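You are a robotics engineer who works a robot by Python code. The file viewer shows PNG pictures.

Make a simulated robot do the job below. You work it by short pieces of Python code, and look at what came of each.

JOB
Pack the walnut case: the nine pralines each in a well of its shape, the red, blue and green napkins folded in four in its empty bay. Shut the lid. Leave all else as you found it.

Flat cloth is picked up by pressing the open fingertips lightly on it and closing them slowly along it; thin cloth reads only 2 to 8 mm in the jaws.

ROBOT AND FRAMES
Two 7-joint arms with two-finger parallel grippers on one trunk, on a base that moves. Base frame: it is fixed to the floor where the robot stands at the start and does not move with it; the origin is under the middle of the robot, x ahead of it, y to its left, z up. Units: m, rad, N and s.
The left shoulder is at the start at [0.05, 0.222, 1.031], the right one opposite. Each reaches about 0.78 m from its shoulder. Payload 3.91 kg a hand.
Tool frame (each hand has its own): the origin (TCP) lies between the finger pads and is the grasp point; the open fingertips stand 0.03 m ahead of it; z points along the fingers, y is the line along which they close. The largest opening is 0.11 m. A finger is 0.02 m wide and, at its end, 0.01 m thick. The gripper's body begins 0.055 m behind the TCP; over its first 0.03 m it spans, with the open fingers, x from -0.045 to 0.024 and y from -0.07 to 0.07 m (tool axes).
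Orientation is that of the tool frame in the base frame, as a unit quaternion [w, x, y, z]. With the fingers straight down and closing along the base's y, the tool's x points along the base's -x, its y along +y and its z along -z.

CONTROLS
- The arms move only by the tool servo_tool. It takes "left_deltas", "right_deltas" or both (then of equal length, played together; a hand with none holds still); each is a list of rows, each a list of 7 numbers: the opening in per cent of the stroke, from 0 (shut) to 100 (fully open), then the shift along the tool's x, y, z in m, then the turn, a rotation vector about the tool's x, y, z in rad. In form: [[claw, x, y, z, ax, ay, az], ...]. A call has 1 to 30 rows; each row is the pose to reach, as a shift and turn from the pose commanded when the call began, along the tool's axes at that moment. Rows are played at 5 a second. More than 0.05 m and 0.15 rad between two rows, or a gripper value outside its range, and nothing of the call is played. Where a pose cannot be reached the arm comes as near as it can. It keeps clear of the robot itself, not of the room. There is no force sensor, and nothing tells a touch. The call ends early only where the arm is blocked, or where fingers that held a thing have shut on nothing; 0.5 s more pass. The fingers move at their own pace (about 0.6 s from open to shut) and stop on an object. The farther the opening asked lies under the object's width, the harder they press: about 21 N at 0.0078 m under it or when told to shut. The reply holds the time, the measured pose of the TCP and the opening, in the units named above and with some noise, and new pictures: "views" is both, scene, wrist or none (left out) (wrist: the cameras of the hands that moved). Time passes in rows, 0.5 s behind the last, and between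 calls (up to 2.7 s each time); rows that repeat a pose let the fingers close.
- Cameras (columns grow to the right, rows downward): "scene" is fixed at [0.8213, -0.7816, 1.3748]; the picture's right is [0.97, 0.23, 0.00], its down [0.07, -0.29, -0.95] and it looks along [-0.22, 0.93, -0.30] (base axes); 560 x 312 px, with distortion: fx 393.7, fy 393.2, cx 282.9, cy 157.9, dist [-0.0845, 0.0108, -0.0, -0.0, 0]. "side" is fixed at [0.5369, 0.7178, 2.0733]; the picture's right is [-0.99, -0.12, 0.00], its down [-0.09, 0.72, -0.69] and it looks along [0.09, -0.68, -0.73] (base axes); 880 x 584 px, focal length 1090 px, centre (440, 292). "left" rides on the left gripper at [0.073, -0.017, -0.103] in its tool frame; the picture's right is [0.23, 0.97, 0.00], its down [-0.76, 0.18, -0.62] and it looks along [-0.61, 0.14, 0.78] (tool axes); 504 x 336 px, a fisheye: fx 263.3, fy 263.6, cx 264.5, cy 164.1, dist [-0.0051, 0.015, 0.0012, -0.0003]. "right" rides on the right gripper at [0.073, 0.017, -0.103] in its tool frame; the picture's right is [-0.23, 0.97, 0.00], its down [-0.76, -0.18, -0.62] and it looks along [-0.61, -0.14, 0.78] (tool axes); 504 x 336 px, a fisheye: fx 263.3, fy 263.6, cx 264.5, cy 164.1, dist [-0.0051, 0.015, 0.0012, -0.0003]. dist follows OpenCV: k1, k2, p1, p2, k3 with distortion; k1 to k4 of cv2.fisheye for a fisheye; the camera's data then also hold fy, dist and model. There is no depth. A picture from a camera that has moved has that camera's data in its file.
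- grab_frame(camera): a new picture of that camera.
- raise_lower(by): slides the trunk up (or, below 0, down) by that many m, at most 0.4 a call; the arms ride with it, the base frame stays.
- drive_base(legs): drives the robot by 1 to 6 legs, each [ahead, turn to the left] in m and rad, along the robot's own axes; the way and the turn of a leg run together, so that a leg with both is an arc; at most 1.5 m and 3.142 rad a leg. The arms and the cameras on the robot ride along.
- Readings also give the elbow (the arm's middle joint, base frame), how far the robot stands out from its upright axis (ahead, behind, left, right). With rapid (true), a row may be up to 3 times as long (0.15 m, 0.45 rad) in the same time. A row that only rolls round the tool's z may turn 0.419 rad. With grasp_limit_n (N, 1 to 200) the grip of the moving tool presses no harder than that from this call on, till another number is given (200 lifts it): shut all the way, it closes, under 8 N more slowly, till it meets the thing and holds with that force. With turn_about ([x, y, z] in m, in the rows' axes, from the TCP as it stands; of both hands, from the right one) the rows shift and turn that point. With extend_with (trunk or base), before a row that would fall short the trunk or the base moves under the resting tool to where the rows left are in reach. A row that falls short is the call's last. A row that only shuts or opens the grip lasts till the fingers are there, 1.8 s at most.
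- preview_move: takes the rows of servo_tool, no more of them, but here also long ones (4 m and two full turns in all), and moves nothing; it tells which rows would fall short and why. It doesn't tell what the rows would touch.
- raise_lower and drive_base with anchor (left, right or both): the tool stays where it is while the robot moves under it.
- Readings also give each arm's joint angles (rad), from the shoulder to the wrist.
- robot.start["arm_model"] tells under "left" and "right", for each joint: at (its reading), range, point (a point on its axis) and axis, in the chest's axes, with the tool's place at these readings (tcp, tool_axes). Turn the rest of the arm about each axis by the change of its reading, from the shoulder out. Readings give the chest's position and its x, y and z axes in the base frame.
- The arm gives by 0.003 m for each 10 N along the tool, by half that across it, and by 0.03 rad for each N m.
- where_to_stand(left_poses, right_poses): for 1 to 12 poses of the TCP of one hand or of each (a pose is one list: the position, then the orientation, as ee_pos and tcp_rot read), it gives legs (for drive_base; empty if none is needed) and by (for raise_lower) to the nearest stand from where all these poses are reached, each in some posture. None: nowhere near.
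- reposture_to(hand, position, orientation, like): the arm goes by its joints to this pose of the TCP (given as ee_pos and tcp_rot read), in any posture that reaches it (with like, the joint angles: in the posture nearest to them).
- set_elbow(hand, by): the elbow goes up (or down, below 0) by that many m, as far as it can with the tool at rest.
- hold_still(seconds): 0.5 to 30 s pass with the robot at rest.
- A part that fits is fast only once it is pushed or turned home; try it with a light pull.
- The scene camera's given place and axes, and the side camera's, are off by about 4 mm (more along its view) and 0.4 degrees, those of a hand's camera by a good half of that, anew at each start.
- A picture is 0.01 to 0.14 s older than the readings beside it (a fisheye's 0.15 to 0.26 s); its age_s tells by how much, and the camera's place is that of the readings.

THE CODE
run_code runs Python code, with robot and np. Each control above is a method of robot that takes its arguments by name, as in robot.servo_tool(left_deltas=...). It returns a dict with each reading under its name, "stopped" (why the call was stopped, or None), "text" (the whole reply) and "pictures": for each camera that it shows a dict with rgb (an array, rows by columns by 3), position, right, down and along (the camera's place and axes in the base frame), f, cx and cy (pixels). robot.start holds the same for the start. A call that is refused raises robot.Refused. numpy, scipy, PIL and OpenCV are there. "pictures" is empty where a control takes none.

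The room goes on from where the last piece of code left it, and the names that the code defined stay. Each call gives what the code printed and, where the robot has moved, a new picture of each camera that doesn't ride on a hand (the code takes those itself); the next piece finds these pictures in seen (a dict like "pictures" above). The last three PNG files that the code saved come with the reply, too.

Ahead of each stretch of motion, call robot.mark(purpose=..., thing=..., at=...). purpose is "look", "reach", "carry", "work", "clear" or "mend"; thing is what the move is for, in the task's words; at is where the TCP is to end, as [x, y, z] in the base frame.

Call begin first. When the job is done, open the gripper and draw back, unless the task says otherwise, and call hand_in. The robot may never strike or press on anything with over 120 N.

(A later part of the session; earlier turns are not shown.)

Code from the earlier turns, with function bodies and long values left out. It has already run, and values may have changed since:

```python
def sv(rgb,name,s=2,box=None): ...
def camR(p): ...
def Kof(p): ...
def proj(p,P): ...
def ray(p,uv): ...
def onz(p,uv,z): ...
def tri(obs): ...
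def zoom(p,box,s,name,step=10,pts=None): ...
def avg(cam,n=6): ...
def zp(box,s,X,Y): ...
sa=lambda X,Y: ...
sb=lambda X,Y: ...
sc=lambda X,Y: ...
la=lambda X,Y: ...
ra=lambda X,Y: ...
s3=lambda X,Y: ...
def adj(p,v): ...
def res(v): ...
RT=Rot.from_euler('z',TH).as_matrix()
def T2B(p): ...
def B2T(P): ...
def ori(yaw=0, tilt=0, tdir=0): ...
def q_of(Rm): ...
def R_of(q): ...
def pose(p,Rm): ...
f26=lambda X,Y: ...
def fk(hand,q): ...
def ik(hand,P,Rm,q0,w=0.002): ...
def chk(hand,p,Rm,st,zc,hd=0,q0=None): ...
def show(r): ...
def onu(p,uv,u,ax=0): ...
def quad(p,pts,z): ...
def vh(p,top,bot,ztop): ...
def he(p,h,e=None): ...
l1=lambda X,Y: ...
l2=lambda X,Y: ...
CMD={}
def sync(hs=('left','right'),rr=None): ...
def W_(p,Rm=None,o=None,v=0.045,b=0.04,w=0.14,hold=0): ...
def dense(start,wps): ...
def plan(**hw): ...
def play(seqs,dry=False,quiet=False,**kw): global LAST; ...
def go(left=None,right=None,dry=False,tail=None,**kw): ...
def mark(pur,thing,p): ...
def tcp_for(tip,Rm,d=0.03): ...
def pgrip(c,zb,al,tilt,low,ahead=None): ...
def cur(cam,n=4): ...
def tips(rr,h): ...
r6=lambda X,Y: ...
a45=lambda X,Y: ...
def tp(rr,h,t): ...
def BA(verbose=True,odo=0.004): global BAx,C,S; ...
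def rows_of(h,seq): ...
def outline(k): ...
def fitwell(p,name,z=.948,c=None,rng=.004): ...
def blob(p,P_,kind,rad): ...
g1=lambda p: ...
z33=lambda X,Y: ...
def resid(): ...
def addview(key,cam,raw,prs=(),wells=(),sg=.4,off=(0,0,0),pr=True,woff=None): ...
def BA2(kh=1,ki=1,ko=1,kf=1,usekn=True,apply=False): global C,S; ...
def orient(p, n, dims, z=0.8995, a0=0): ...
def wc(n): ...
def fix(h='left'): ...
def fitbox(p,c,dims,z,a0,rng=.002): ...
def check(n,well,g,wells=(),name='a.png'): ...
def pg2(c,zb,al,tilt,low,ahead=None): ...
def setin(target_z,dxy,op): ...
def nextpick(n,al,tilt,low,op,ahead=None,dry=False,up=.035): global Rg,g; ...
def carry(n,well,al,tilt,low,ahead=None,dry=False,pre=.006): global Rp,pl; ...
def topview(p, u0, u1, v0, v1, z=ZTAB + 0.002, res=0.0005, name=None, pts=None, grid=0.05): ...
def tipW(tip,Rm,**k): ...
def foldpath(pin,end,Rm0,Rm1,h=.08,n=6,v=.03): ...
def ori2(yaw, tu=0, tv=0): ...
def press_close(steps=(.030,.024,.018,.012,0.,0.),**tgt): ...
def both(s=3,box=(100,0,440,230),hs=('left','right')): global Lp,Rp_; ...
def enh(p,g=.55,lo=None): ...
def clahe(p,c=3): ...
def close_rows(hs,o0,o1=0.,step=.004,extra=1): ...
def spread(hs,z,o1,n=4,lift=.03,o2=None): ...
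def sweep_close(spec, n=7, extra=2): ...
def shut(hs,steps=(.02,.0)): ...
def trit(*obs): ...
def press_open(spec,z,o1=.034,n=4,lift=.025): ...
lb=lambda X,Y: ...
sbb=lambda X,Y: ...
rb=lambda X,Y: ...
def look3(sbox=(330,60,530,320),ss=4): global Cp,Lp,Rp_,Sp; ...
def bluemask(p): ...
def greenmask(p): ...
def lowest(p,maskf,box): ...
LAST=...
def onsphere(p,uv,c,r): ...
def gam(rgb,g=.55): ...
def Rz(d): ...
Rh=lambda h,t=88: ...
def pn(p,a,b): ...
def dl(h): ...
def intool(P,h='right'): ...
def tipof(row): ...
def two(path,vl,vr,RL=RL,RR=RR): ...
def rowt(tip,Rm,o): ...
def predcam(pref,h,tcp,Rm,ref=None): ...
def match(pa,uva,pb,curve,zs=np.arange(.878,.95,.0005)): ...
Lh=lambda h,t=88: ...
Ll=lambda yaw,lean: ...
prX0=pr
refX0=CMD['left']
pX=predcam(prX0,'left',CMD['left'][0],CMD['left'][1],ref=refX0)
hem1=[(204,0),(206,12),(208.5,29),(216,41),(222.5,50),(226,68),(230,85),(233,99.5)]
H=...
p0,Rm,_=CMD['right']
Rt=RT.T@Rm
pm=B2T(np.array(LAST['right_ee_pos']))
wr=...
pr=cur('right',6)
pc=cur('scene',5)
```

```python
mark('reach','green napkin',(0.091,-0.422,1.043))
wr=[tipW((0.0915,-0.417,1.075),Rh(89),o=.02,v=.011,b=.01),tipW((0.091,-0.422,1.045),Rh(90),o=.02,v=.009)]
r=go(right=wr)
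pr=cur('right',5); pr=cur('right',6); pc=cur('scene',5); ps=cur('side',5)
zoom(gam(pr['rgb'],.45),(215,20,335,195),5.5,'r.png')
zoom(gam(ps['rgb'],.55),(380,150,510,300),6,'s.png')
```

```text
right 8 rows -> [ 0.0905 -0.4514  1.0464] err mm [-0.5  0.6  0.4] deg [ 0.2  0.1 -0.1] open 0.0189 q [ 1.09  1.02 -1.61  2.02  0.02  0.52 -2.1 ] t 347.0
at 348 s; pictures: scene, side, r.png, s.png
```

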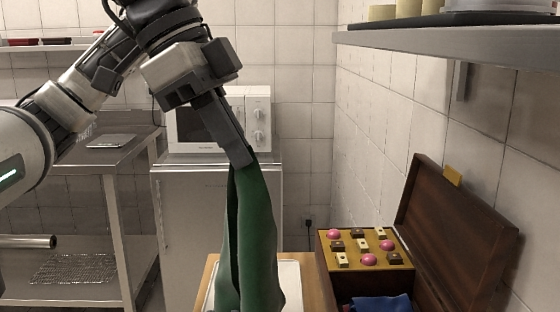

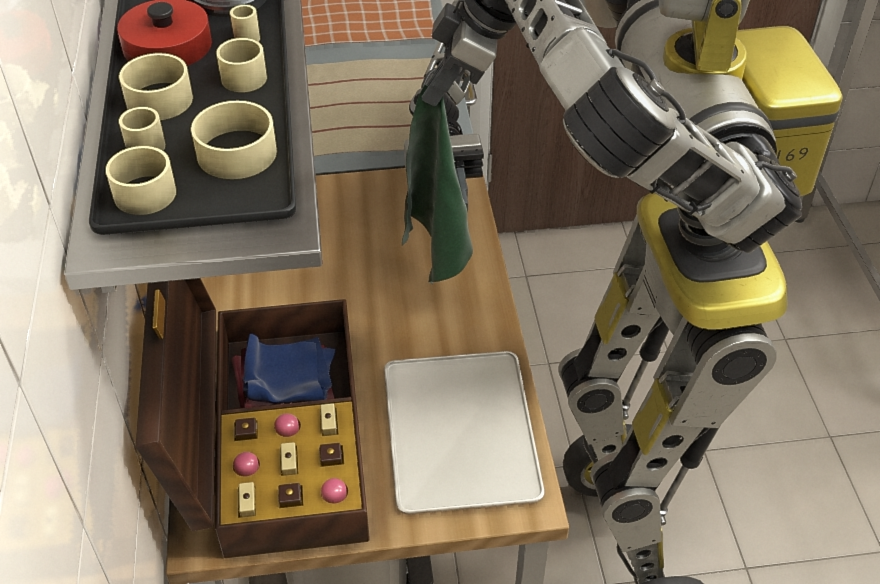

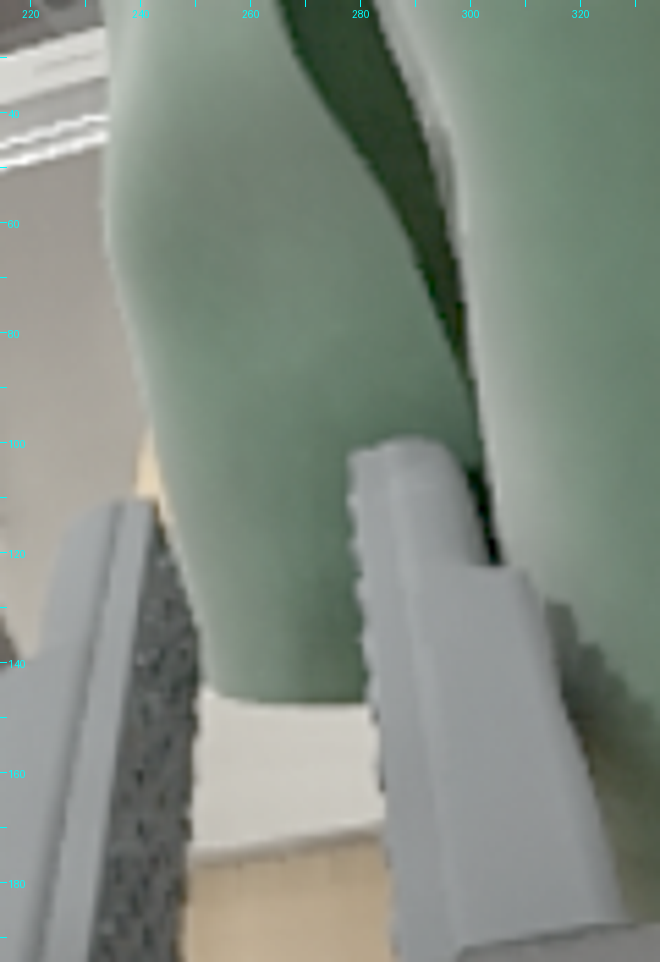

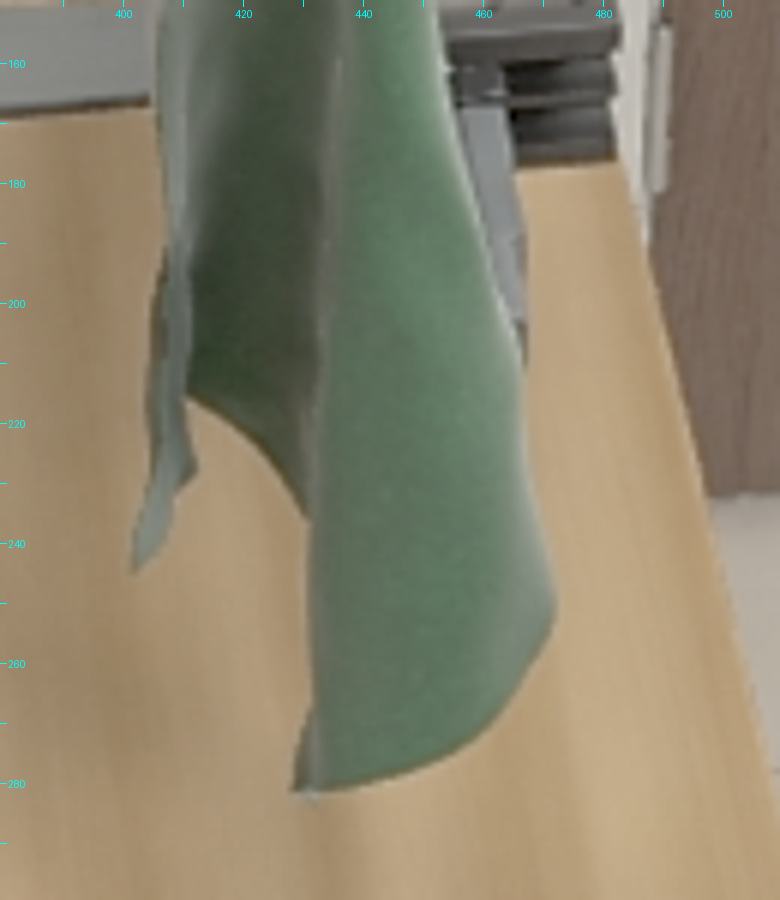

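```python
wl=[tipW((0.135,-0.42,1.24),Ll(-10,45),w=.07),tipW((0.14,-0.42,1.24),Ll(-8,60),w=.05)]
wr=[tipW((0.089,-0.475,1.047),Rh(90),o=.024,v=.014),tipW((0.105,-0.525,1.05),Rh(90),o=.034,v=.012)]
r=go(left=wl,right=wr,dry=True)
mark('mend','green napkin',(0.105,-0.525,1.05))
r=go(left=wl,right=wr)
for k in range(10): p=cur('right',2)
pr=cur('right',6); ps=cur('side',6); pc=cur('scene',5)
zoom(gam(pr['rgb'],.45),(200,0,340,190),5,'r.png')
zoom(gam(ps['rgb'],.55),(370,85,500,300),4.5,'s.png')
zoom(gam(pc['rgb'],.55),(190,140,320,312),5.5,'c.png')
```

```text
11 rows; every row is in reach
left 11 rows -> [ 0.114  -0.4166  1.2565] err mm [-0.3 -0.2  1.5] deg [ 0.1  0.2 -0.2] open 0.0018 q [ 2.46  0.3  -1.77  2.22 -1.89  1.33 -1.28] t 350.3
right 11 rows -> [ 0.1043 -0.5547  1.052 ] err mm [-0.7  0.2  1. ] deg [ 0.1 -0.1 -0.2] open 0.0329 q [ 1.14  1.25 -1.63  1.91  0.01  0.86 -2.07] t 350.3
at 352 s; pictures: scene, side, r.png, s.png, c.png
```

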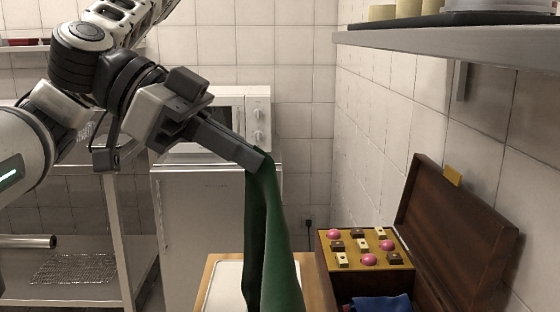

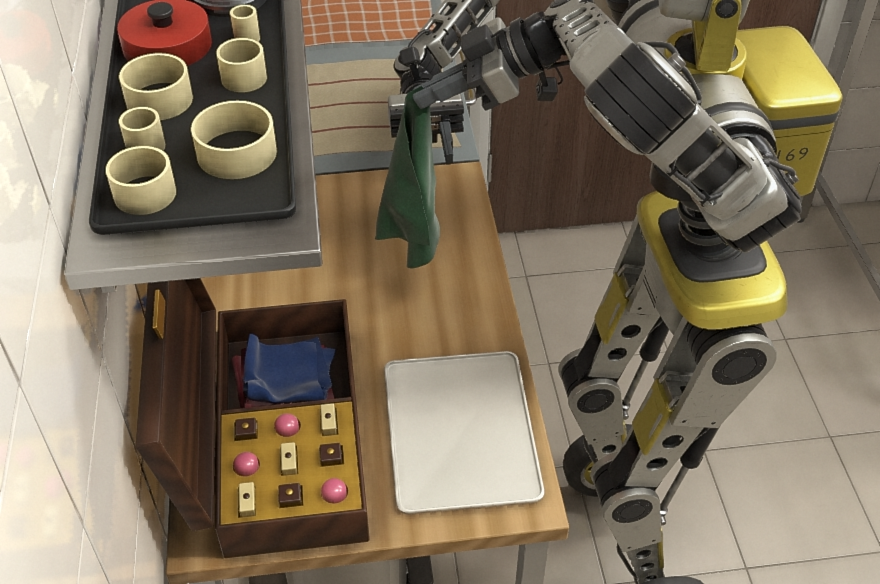

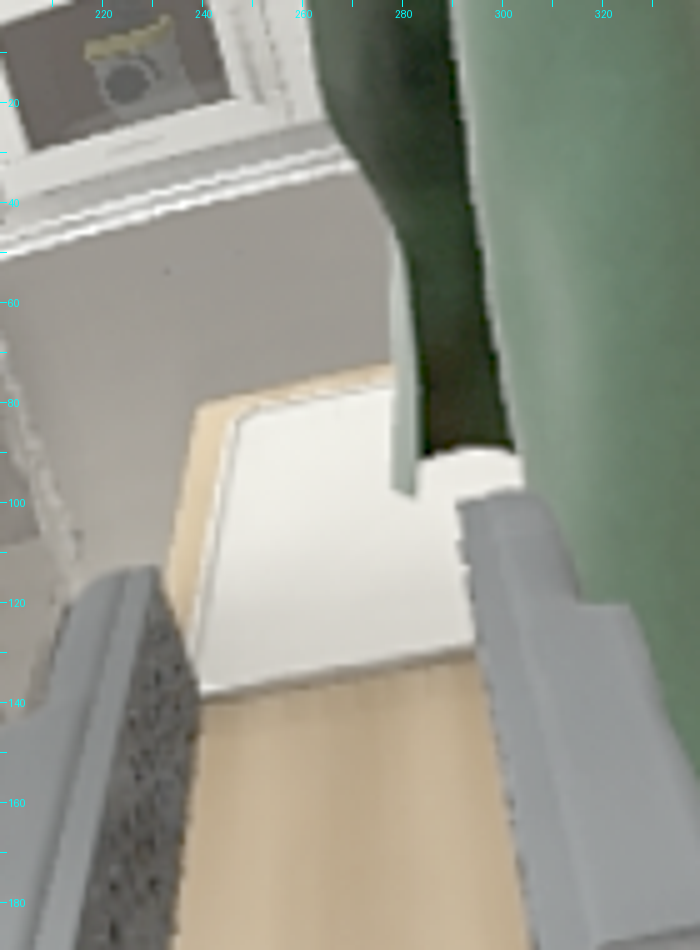

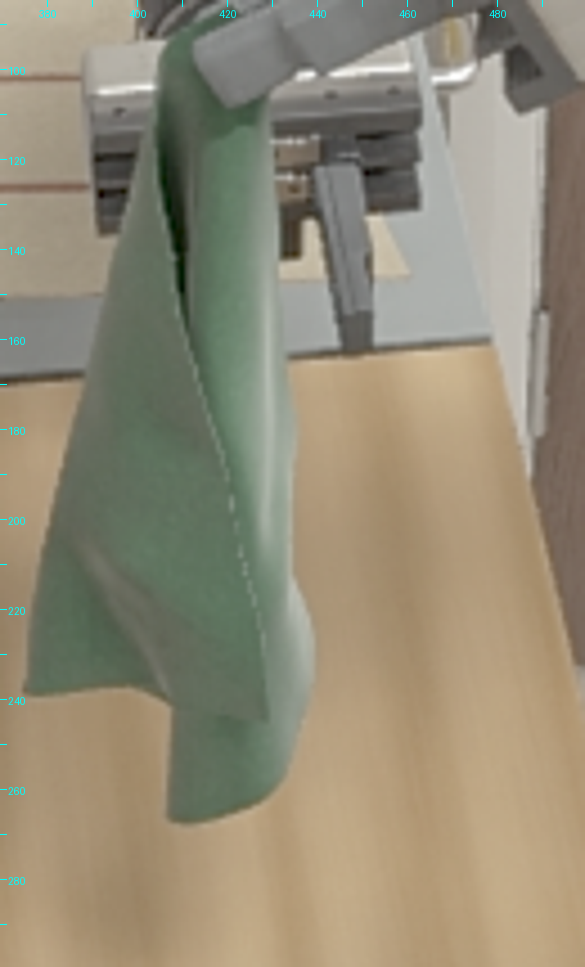

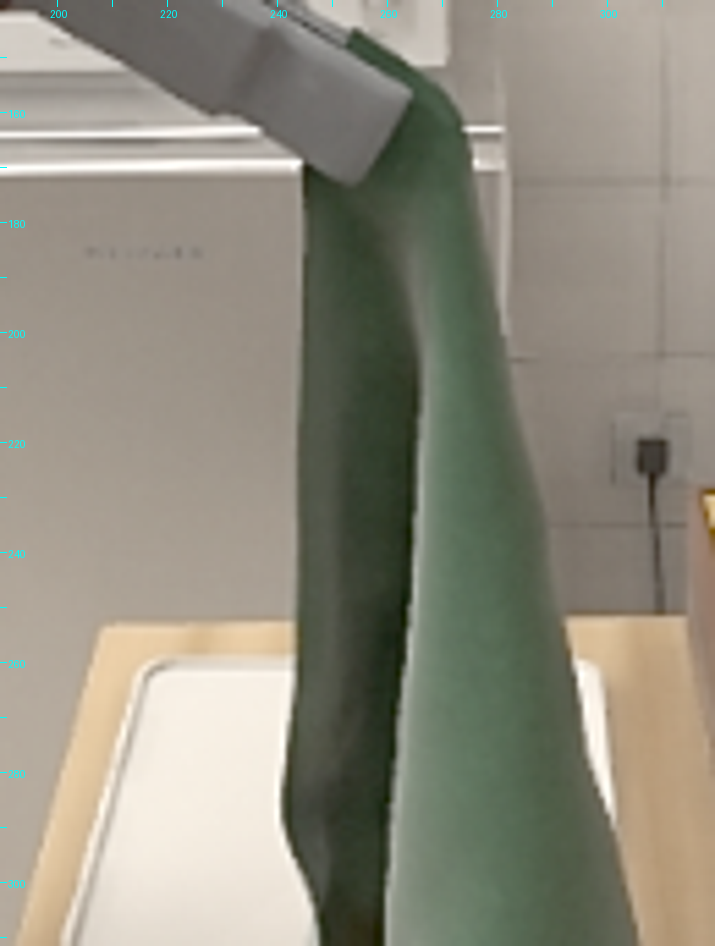

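```python
print(trit((pc,(240.5,287)),(pr,(264,22))),trit((pc,(247,305)),(pr,(279,47))))
for v in (-.47,-.46,-.45,-.44,-.43,-.42):
    X=onu(pr,np.array([[282.5,99.5],[279,47],[264,22],[303,93]]),v,1); print(v,X.round(4).tolist(),np.linalg.norm(X[0]-[.14,-.42,1.24]).round(3))
print(np.linalg.norm(np.array([0.0999,-0.4511,1.0304])-[.124,-.42,1.24]))
print(B2T(pr['position']))
p0,Rm,_=CMD['left']; print('hem exit now',p0+RT.T@Rm@[0.01,0,0.015]); R1=Ll(-12,29); print('before',tcp_for((0.124,-0.42,1.24),R1)+RT.T@R1@[0.01,0,0.015])
```

```text
(array([ 0.1132, -0.4246,  1.0883]), np.float64(0.7)) (array([ 0.1205, -0.4262,  1.0635]), np.float64(0.3))
-0.47 [[0.1141, -0.47, 1.0334], [0.1201, -0.47, 1.0756], [0.114, -0.47, 1.0959], [0.1308, -0.47, 1.0356]] 0.214
-0.46 [[0.1138, -0.46, 1.0283], [0.1201, -0.46, 1.0729], [0.1137, -0.46, 1.0942], [0.1314, -0.46, 1.0306]] 0.217
-0.45 [[0.1135, -0.45, 1.0233], [0.1201, -0.45, 1.0701], [0.1133, -0.45, 1.0926], [0.132, -0.45, 1.0257]] 0.22
-0.44 [[0.1132, -0.44, 1.0182], [0.1202, -0.44, 1.0673], [0.113, -0.44, 1.0909], [0.1326, -0.44, 1.0208]] 0.224
-0.43 [[0.1129, -0.43, 1.0132], [0.1202, -0.43, 1.0646], [0.1127, -0.43, 1.0892], [0.1332, -0.43, 1.0159]] 0.229
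-0.42 [[0.1126, -0.42, 1.0082], [0.1202, -0.42, 1.0618], [0.1124, -0.42, 1.0875], [0.1338, -0.42, 1.0109]] 0.233
0.21326082621991316
[ 0.11978388 -0.65532243  1.12687924]
hem exit now [ 0.1221847  -0.41749622  1.23883975]
before [ 0.1083317 -0.4166696  1.2482712]
at 352 s; pictures: none, as the robot has not moved
```

```python
mark('reach','green napkin',(0.108,-0.417,1.027))
wr=[tipW((0.106,-0.475,1.03),Rh(80),o=.024,v=.018,b=.012),tipW((0.1095,-0.44,1.027),Rh(79),o=.022,v=.011,b=.006),tipW((0.108,-0.417,1.027),Rh(79),o=.022,v=.008)]
r=go(right=wr,dry=True)
r=go(right=wr)
pr=cur('right',4); pr=cur('right',6); ps=cur('side',4)
zoom(gam(pr['rgb'],.45),(215,20,335,195),5.5,'r.png',pts=proj(pr,T2B(np.array([[0.1132,-0.44,1.018],[0.1205,-0.4262,1.0635]]))))
zoom(gam(ps['rgb'],.55),(370,85,500,300),4.5,'s.png')
```

```text
11 rows; every row is in reach
right 11 rows -> [ 0.102  -0.4454  1.0288] err mm [-0.3  1.   0.8] deg [0.2 0.2 0.1] open 0.0231 q [ 0.94  1.01 -1.53  2.07  0.24  0.32 -2.38] t 354.1
at 354 s; pictures: scene, side, r.png, s.png
```

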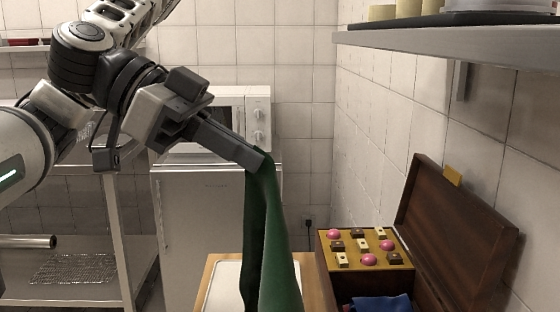

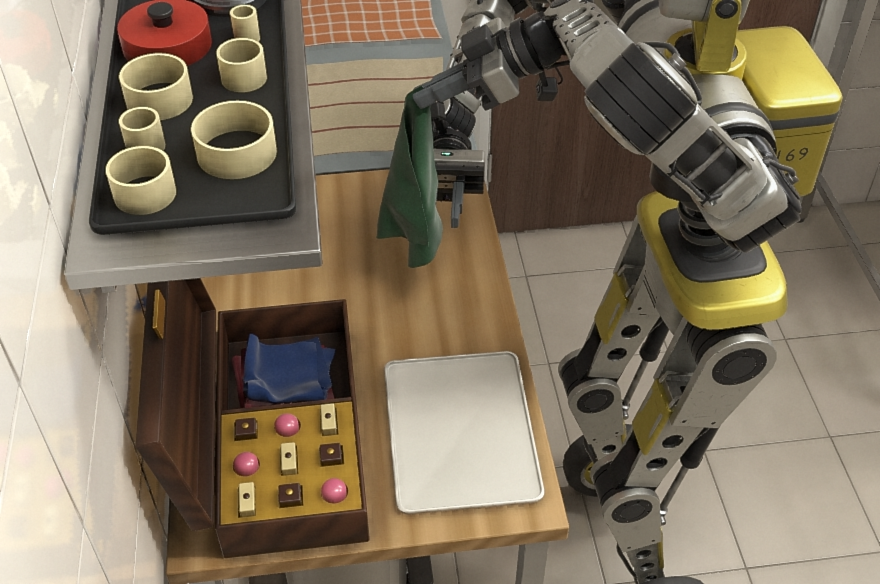

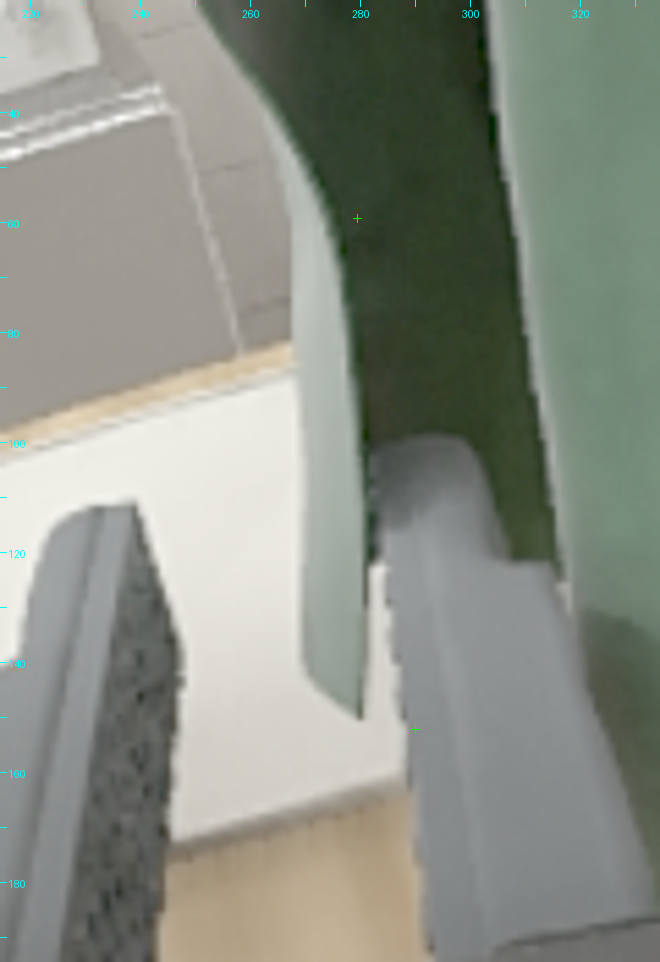

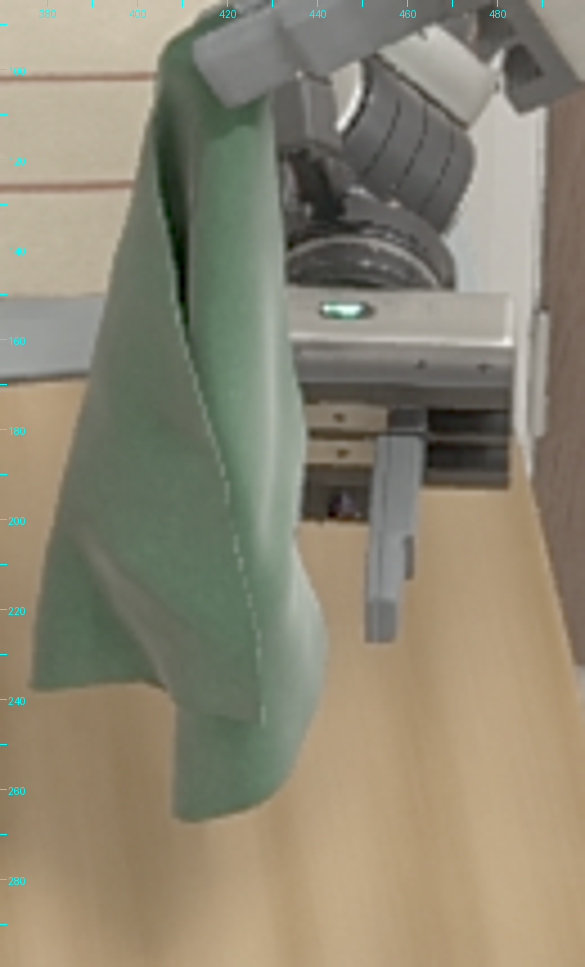

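```python
ray_=np.array([[0.1135,-0.45,1.0233],[0.1132,-0.44,1.0182],[0.1129,-0.43,1.0132],[0.1126,-0.42,1.0082]])
print(proj(pr,T2B(ray_)).round(1),[intool(x) for x in ray_])
d,l=dl(79)
fin=np.array([0.108,-0.417,1.027])+d*.003-l*.005+[0,0,-.002]
rows=[rowt(fin*.5+np.array([0.108,-0.417,1.027])*.5,Rh(80),.018),rowt(fin,Rh(81),.013),rowt(fin,Rh(81),0.)]
r=play({'right':rows})
pr=cur('right',4); pr=cur('right',6)
zoom(gam(pr['rgb'],.45),(215,20,335,195),5.5,'r.png')
```

```text
[[294.2 155.3]
 [290.  151.8]
 [286.3 148.7]
 [283.1 146. ]] [array([-0.0048,  0.0117, -0.0012]), array([-0.0095,  0.0095,  0.0087]), array([-0.0142,  0.0073,  0.0187]), array([-0.0189,  0.0051,  0.0286])]
right 3 rows -> [ 0.1082 -0.4446  1.0262] err mm [-0.6  0.   0.2] deg [ 0.1  0.1 -0.1] open 0.0018 q [ 0.99  0.99 -1.57  2.02  0.21  0.37 -2.33] t 355.3
at 355 s; pictures: scene, side, r.png
```

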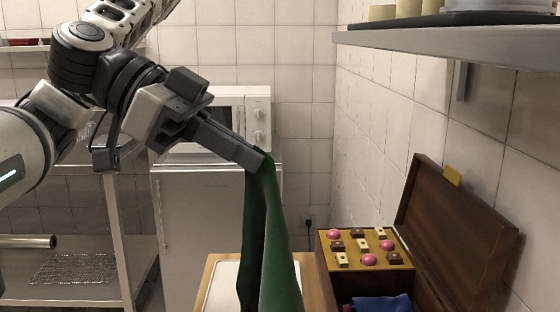

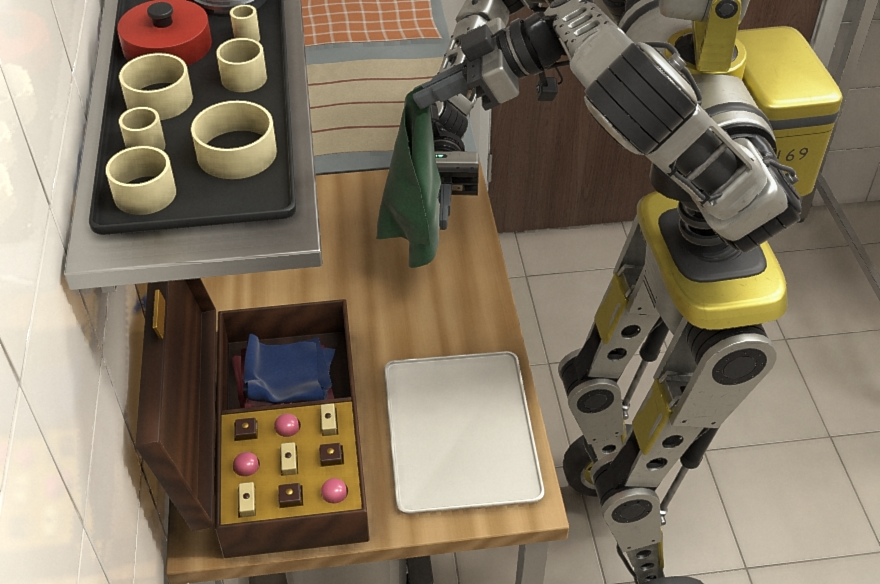

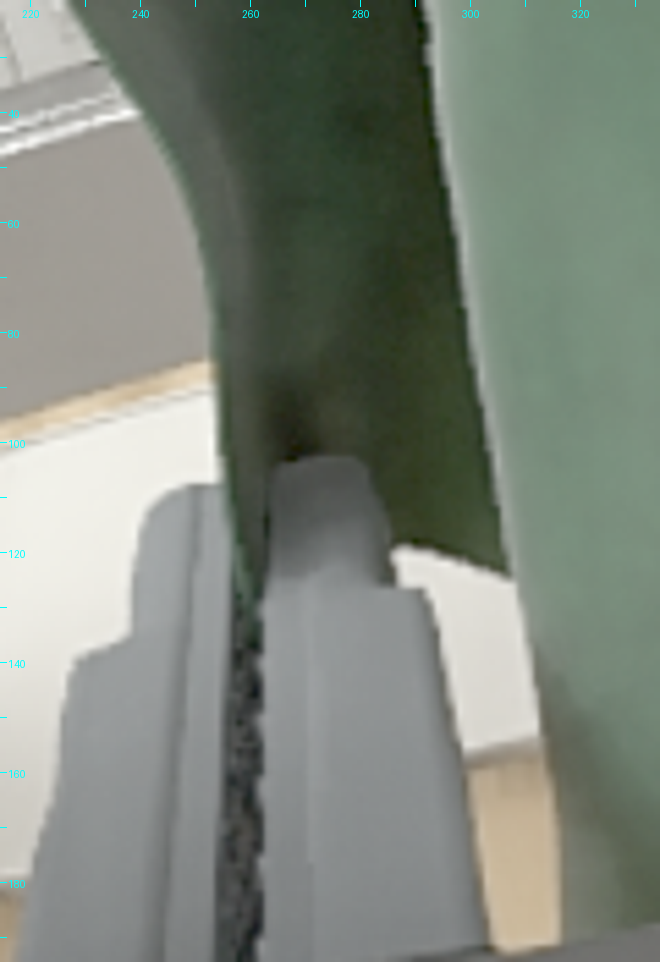

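```python
wl=[tipW((0.13,-0.42,1.228),Ll(14,43),v=.025,w=.12),tipW((0.115,-0.42,1.205),Ll(48,24),v=.025,w=.13),tipW((0.105,-0.418,1.175),Ll(76,9),v=.02,w=.12),tipW((0.10,-0.417,1.15),Ll(90,3),v=.015,w=.08)]
wr=[tipW((0.10,-0.47,1.06),Rh(85,82),v=.02,w=.07),tipW((0.10,-0.55,1.11),Rh(90,60),v=.025,w=.1),tipW((0.10,-0.60,1.143),Rh(90,34),v=.02,w=.1),tipW((0.10,-0.626,1.15),Rh(90,14),v=.012,w=.08)]
sq=plan(left=wl,right=wr)
n=len(sq['left']); print(n)
for i in range(0,n,2):
    a=tipof(sq['left'][i]); b=tipof(sq['right'][i]); print(i,a.round(3),b.round(3),np.linalg.norm(a-b).round(3))
r=go(left=wl,right=wr,dry=True)
```

```text
20
0 [ 0.139 -0.42   1.238] [ 0.112 -0.422  1.029] 0.211
2 [ 0.135 -0.42   1.233] [ 0.105 -0.448  1.046] 0.191
4 [ 0.129 -0.419  1.225] [ 0.101 -0.477  1.066] 0.172
6 [ 0.124 -0.419  1.218] [ 0.1   -0.503  1.081] 0.163
8 [ 0.118 -0.419  1.209] [ 0.1   -0.531  1.098] 0.159
10 [ 0.113 -0.419  1.199] [ 0.1   -0.556  1.114] 0.162
12 [ 0.109 -0.418  1.187] [ 0.1   -0.579  1.129] 0.171
14 [ 0.105 -0.418  1.175] [ 0.1   -0.597  1.139] 0.183
16 [ 0.103 -0.418  1.164] [ 0.1   -0.611  1.146] 0.195
18 [ 0.101 -0.417  1.153] [ 0.1   -0.623  1.149] 0.206
20 rows; every row is in reach
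at 355 s; pictures: scene, side
```

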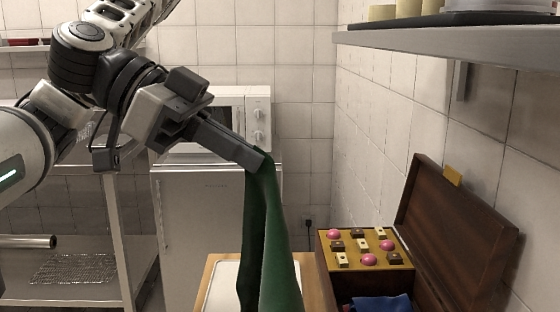

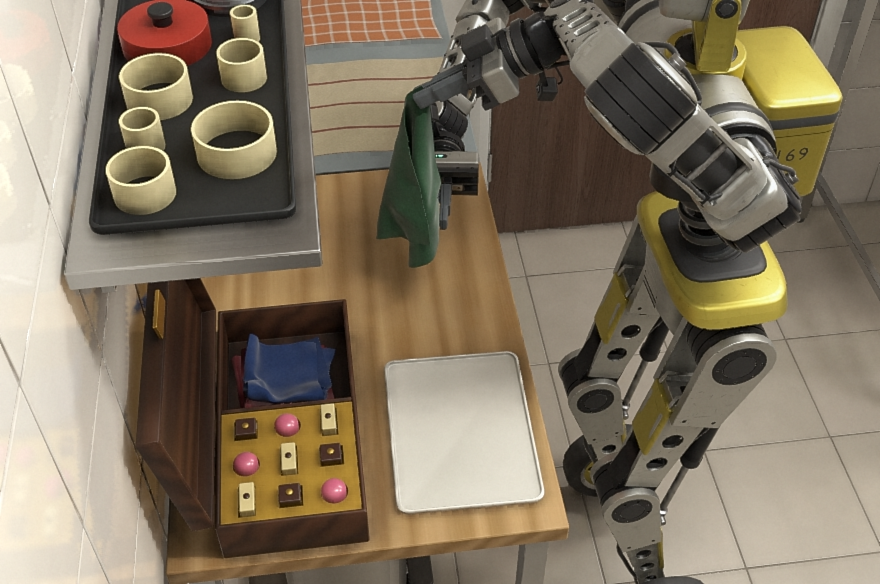

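```python
mark('work','green napkin',(0.10,-0.417,1.15))
r=go(left=wl,right=wr)
for k in range(4): p=cur('right',2)
pl=cur('left',4); pr=cur('right',4); ps=cur('side',5)
zoom(gam(ps['rgb']),(390,70,510,280),4.5,'s.png')
zoom(gam(pl['rgb']),(190,0,370,170),5,'l.png')
zoom(gam(pr['rgb']),(170,0,350,150),5,'r.png')
```

```text
left 20 rows -> [ 0.0996 -0.4183  1.1808] err mm [-0.4  0.2  0.8] deg [-0.2  0.1 -0.1] open 0.0018 q [ 2.25  0.17 -1.85  1.65 -0.92  1.46 -0.28] t 359.7
right 20 rows -> [ 0.1001 -0.6324  1.18  ] err mm [0.1 0.8 0.9] deg [ 0.1  0.2 -0.3] open 0.0018 q [ 2.37  1.1  -2.01  2.02 -0.99  1.49 -0.66] t 359.7
at 361 s; pictures: scene, side, s.png, l.png, r.png
```

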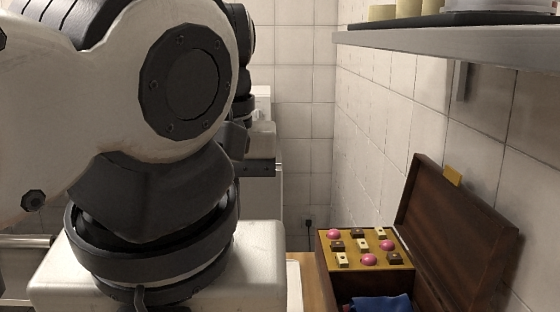

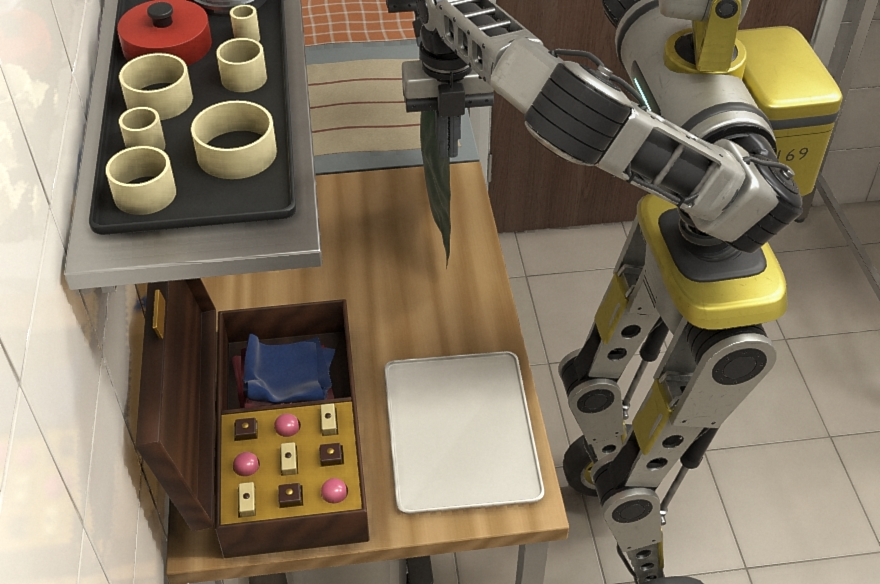

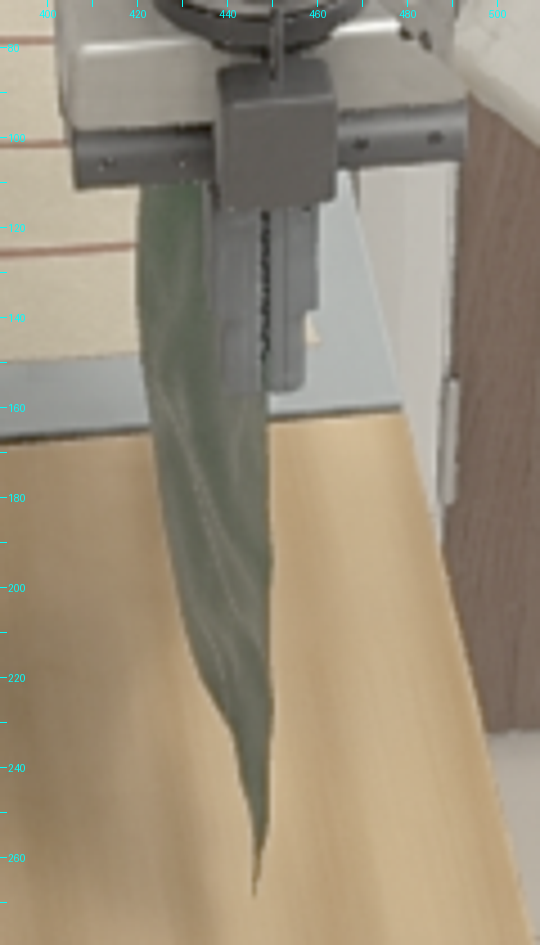

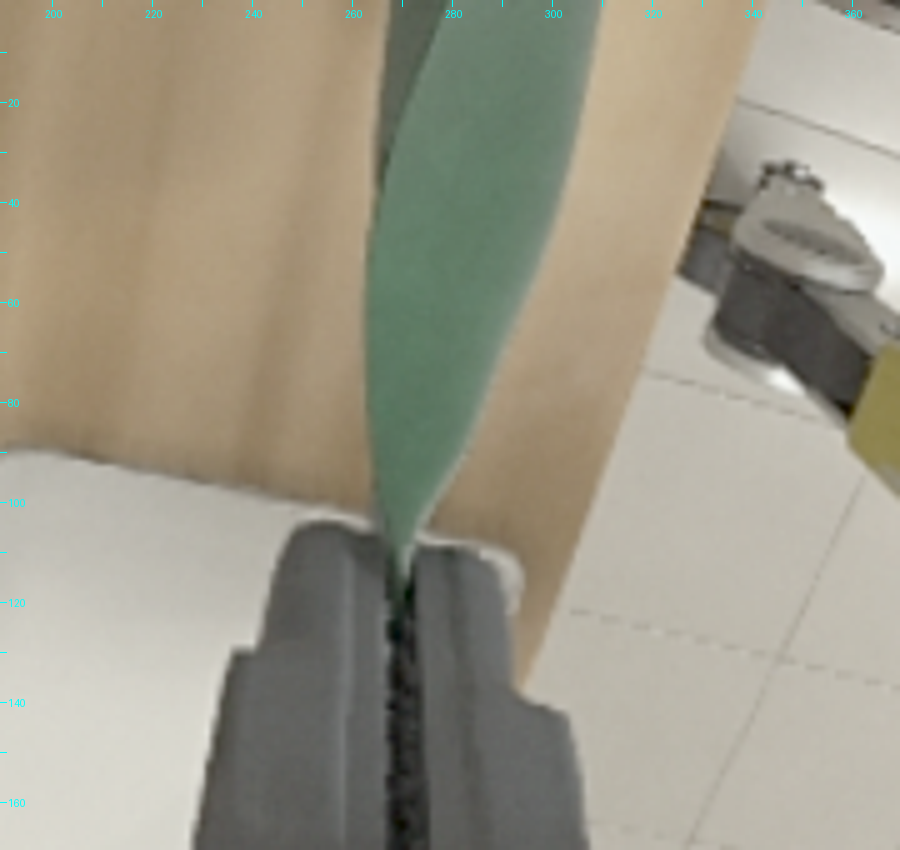

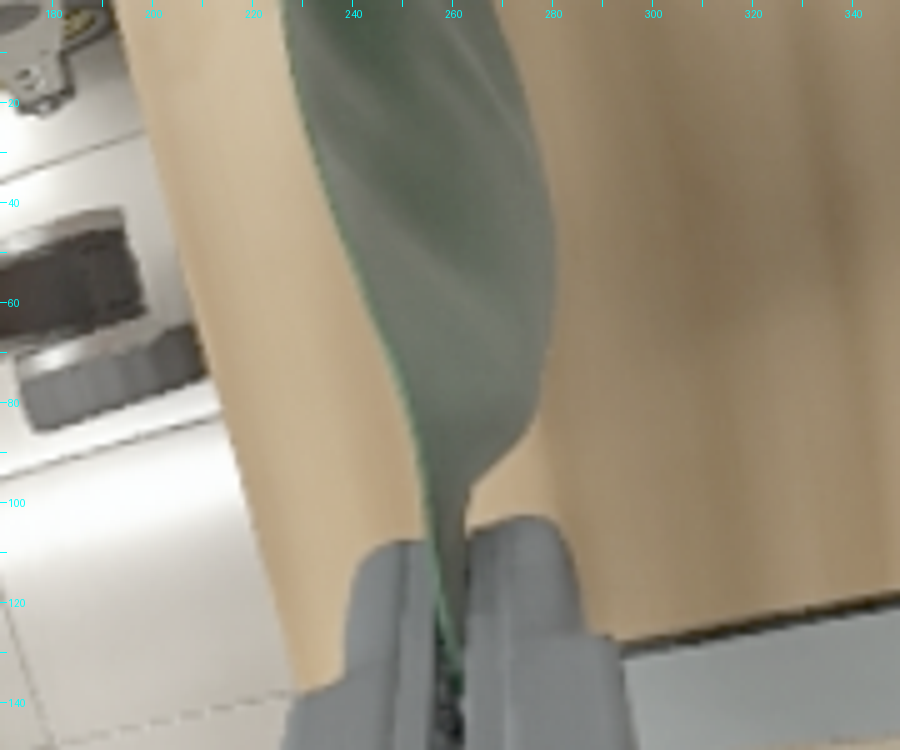

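```python
RL=ori2(90,0,3); RR=ori2(-90,0,14)
path=[(0.088,1.11,.018),(0.125,1.074,.02),(0.19,1.012,.024),(0.236,0.977,.02)]
kw=two(path,-0.417,-0.626,RL,RR)
r=go(dry=True,**kw)
mark('work','green napkin',(0.236,-0.417,0.977))
r=go(**kw)
pl=cur('left',4); pr=cur('right',4); ps=cur('side',4)
topview(ps,0.02,0.34,-0.72,-0.34,z=.879,res=.0004,name='s.png')
q=dict(pl); q['rgb']=gam(pl['rgb'],.6); a=topview(q,0.04,0.24,-0.54,-0.37,z=.879,res=.0004,name='l.png',grid=.02)
q=dict(pr); q['rgb']=gam(pr['rgb'],.6); a=topview(q,0.04,0.24,-0.70,-0.52,z=.879,res=.0004,name='r.png',grid=.02)
```

```text
13 rows; every row is in reach
left 13 rows -> [ 0.2356 -0.419   1.0081] err mm [-0.4 -0.4  1.1] deg [-0.2  0.1 -0.3] open 0.0018 q [ 1.81 -0.03 -2.07  1.11 -1.14  1.28 -0.6 ] t 363.7
right 13 rows -> [ 0.2352 -0.632   1.0058] err mm [-0.8  1.2 -0.3] deg [ 0.2  0.2 -0.1] open 0.0018 q [ 1.87  0.8  -2.13  1.53 -1.12  1.11 -0.98] t 363.7
at 364 s; pictures: scene, side, s.png, l.png, r.png
```

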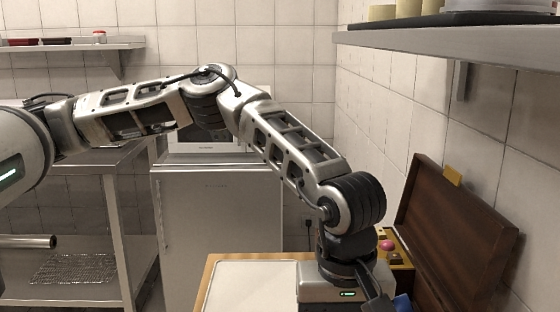

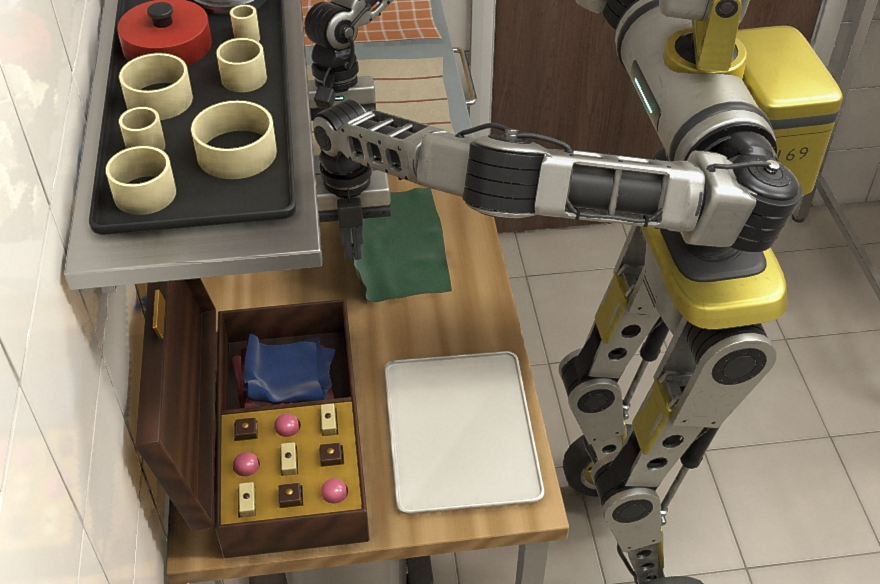

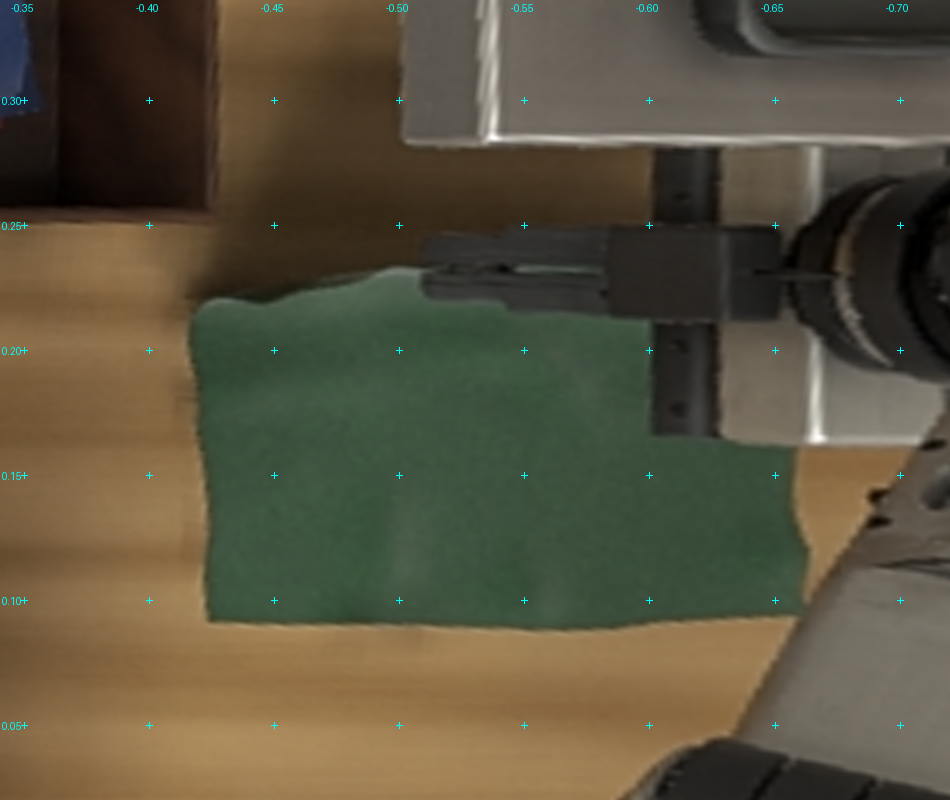

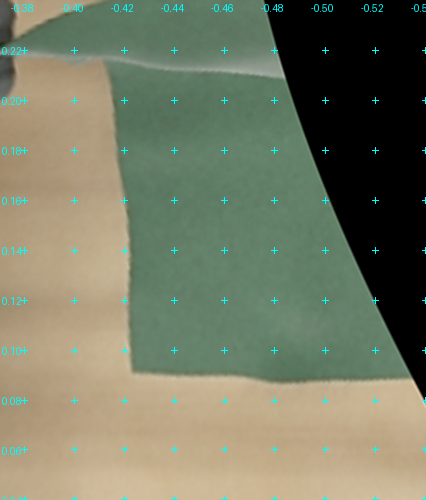

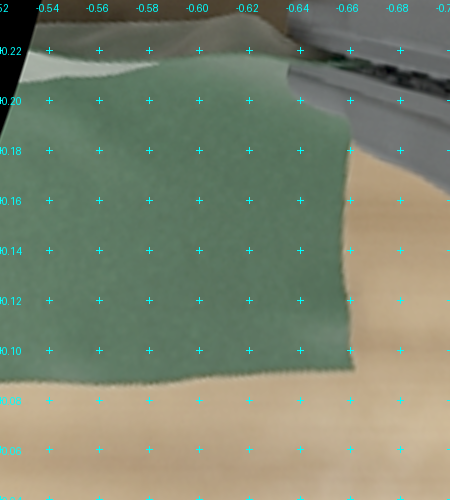

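```python
wl=[tipW((0.19,-0.425,0.952),RL,v=.02,b=.03),tipW((0.124,-0.436,0.908),RL,v=.018,b=.03),tipW((0.115,-0.437,0.887),RL,v=.01)]
wr=[tipW((0.193,-0.634,0.952),RR,v=.02,b=.03),tipW((0.13,-0.645,0.908),RR,v=.018,b=.03),tipW((0.121,-0.646,0.888),RR,v=.01)]
r=go(left=wl,right=wr,dry=True)
mark('work','green napkin',(0.115,-0.437,0.887))
r=go(left=wl,right=wr)
pl=cur('left',4); pr=cur('right',4); ps=cur('side',4)
zoom(gam(pl['rgb'],.5),(120,0,390,170),3.8,'l.png')
zoom(gam(pr['rgb'],.5),(170,0,400,170),4,'r.png')
zoom(gam(ps['rgb'],.5),(355,170,470,310),7,'s.png')
```

```text
11 rows; every row is in reach
left 11 rows -> [ 0.1149 -0.4384  0.9185] err mm [-0.1  0.2  1.5] deg [-0.2  0.1 -0.3] open 0.0018 q [ 1.79 -0.05 -2.21  1.58 -1.31  0.99 -0.13] t 366.5
right 11 rows -> [ 0.1203 -0.6525  0.9177] err mm [-0.7  0.7  0.6] deg [ 0.2  0.2 -0.3] open 0.0018 q [ 1.72  1.09 -2.18  1.97 -1.51  0.92 -0.75] t 366.5
at 366 s; pictures: scene, side, l.png, r.png, s.png
```

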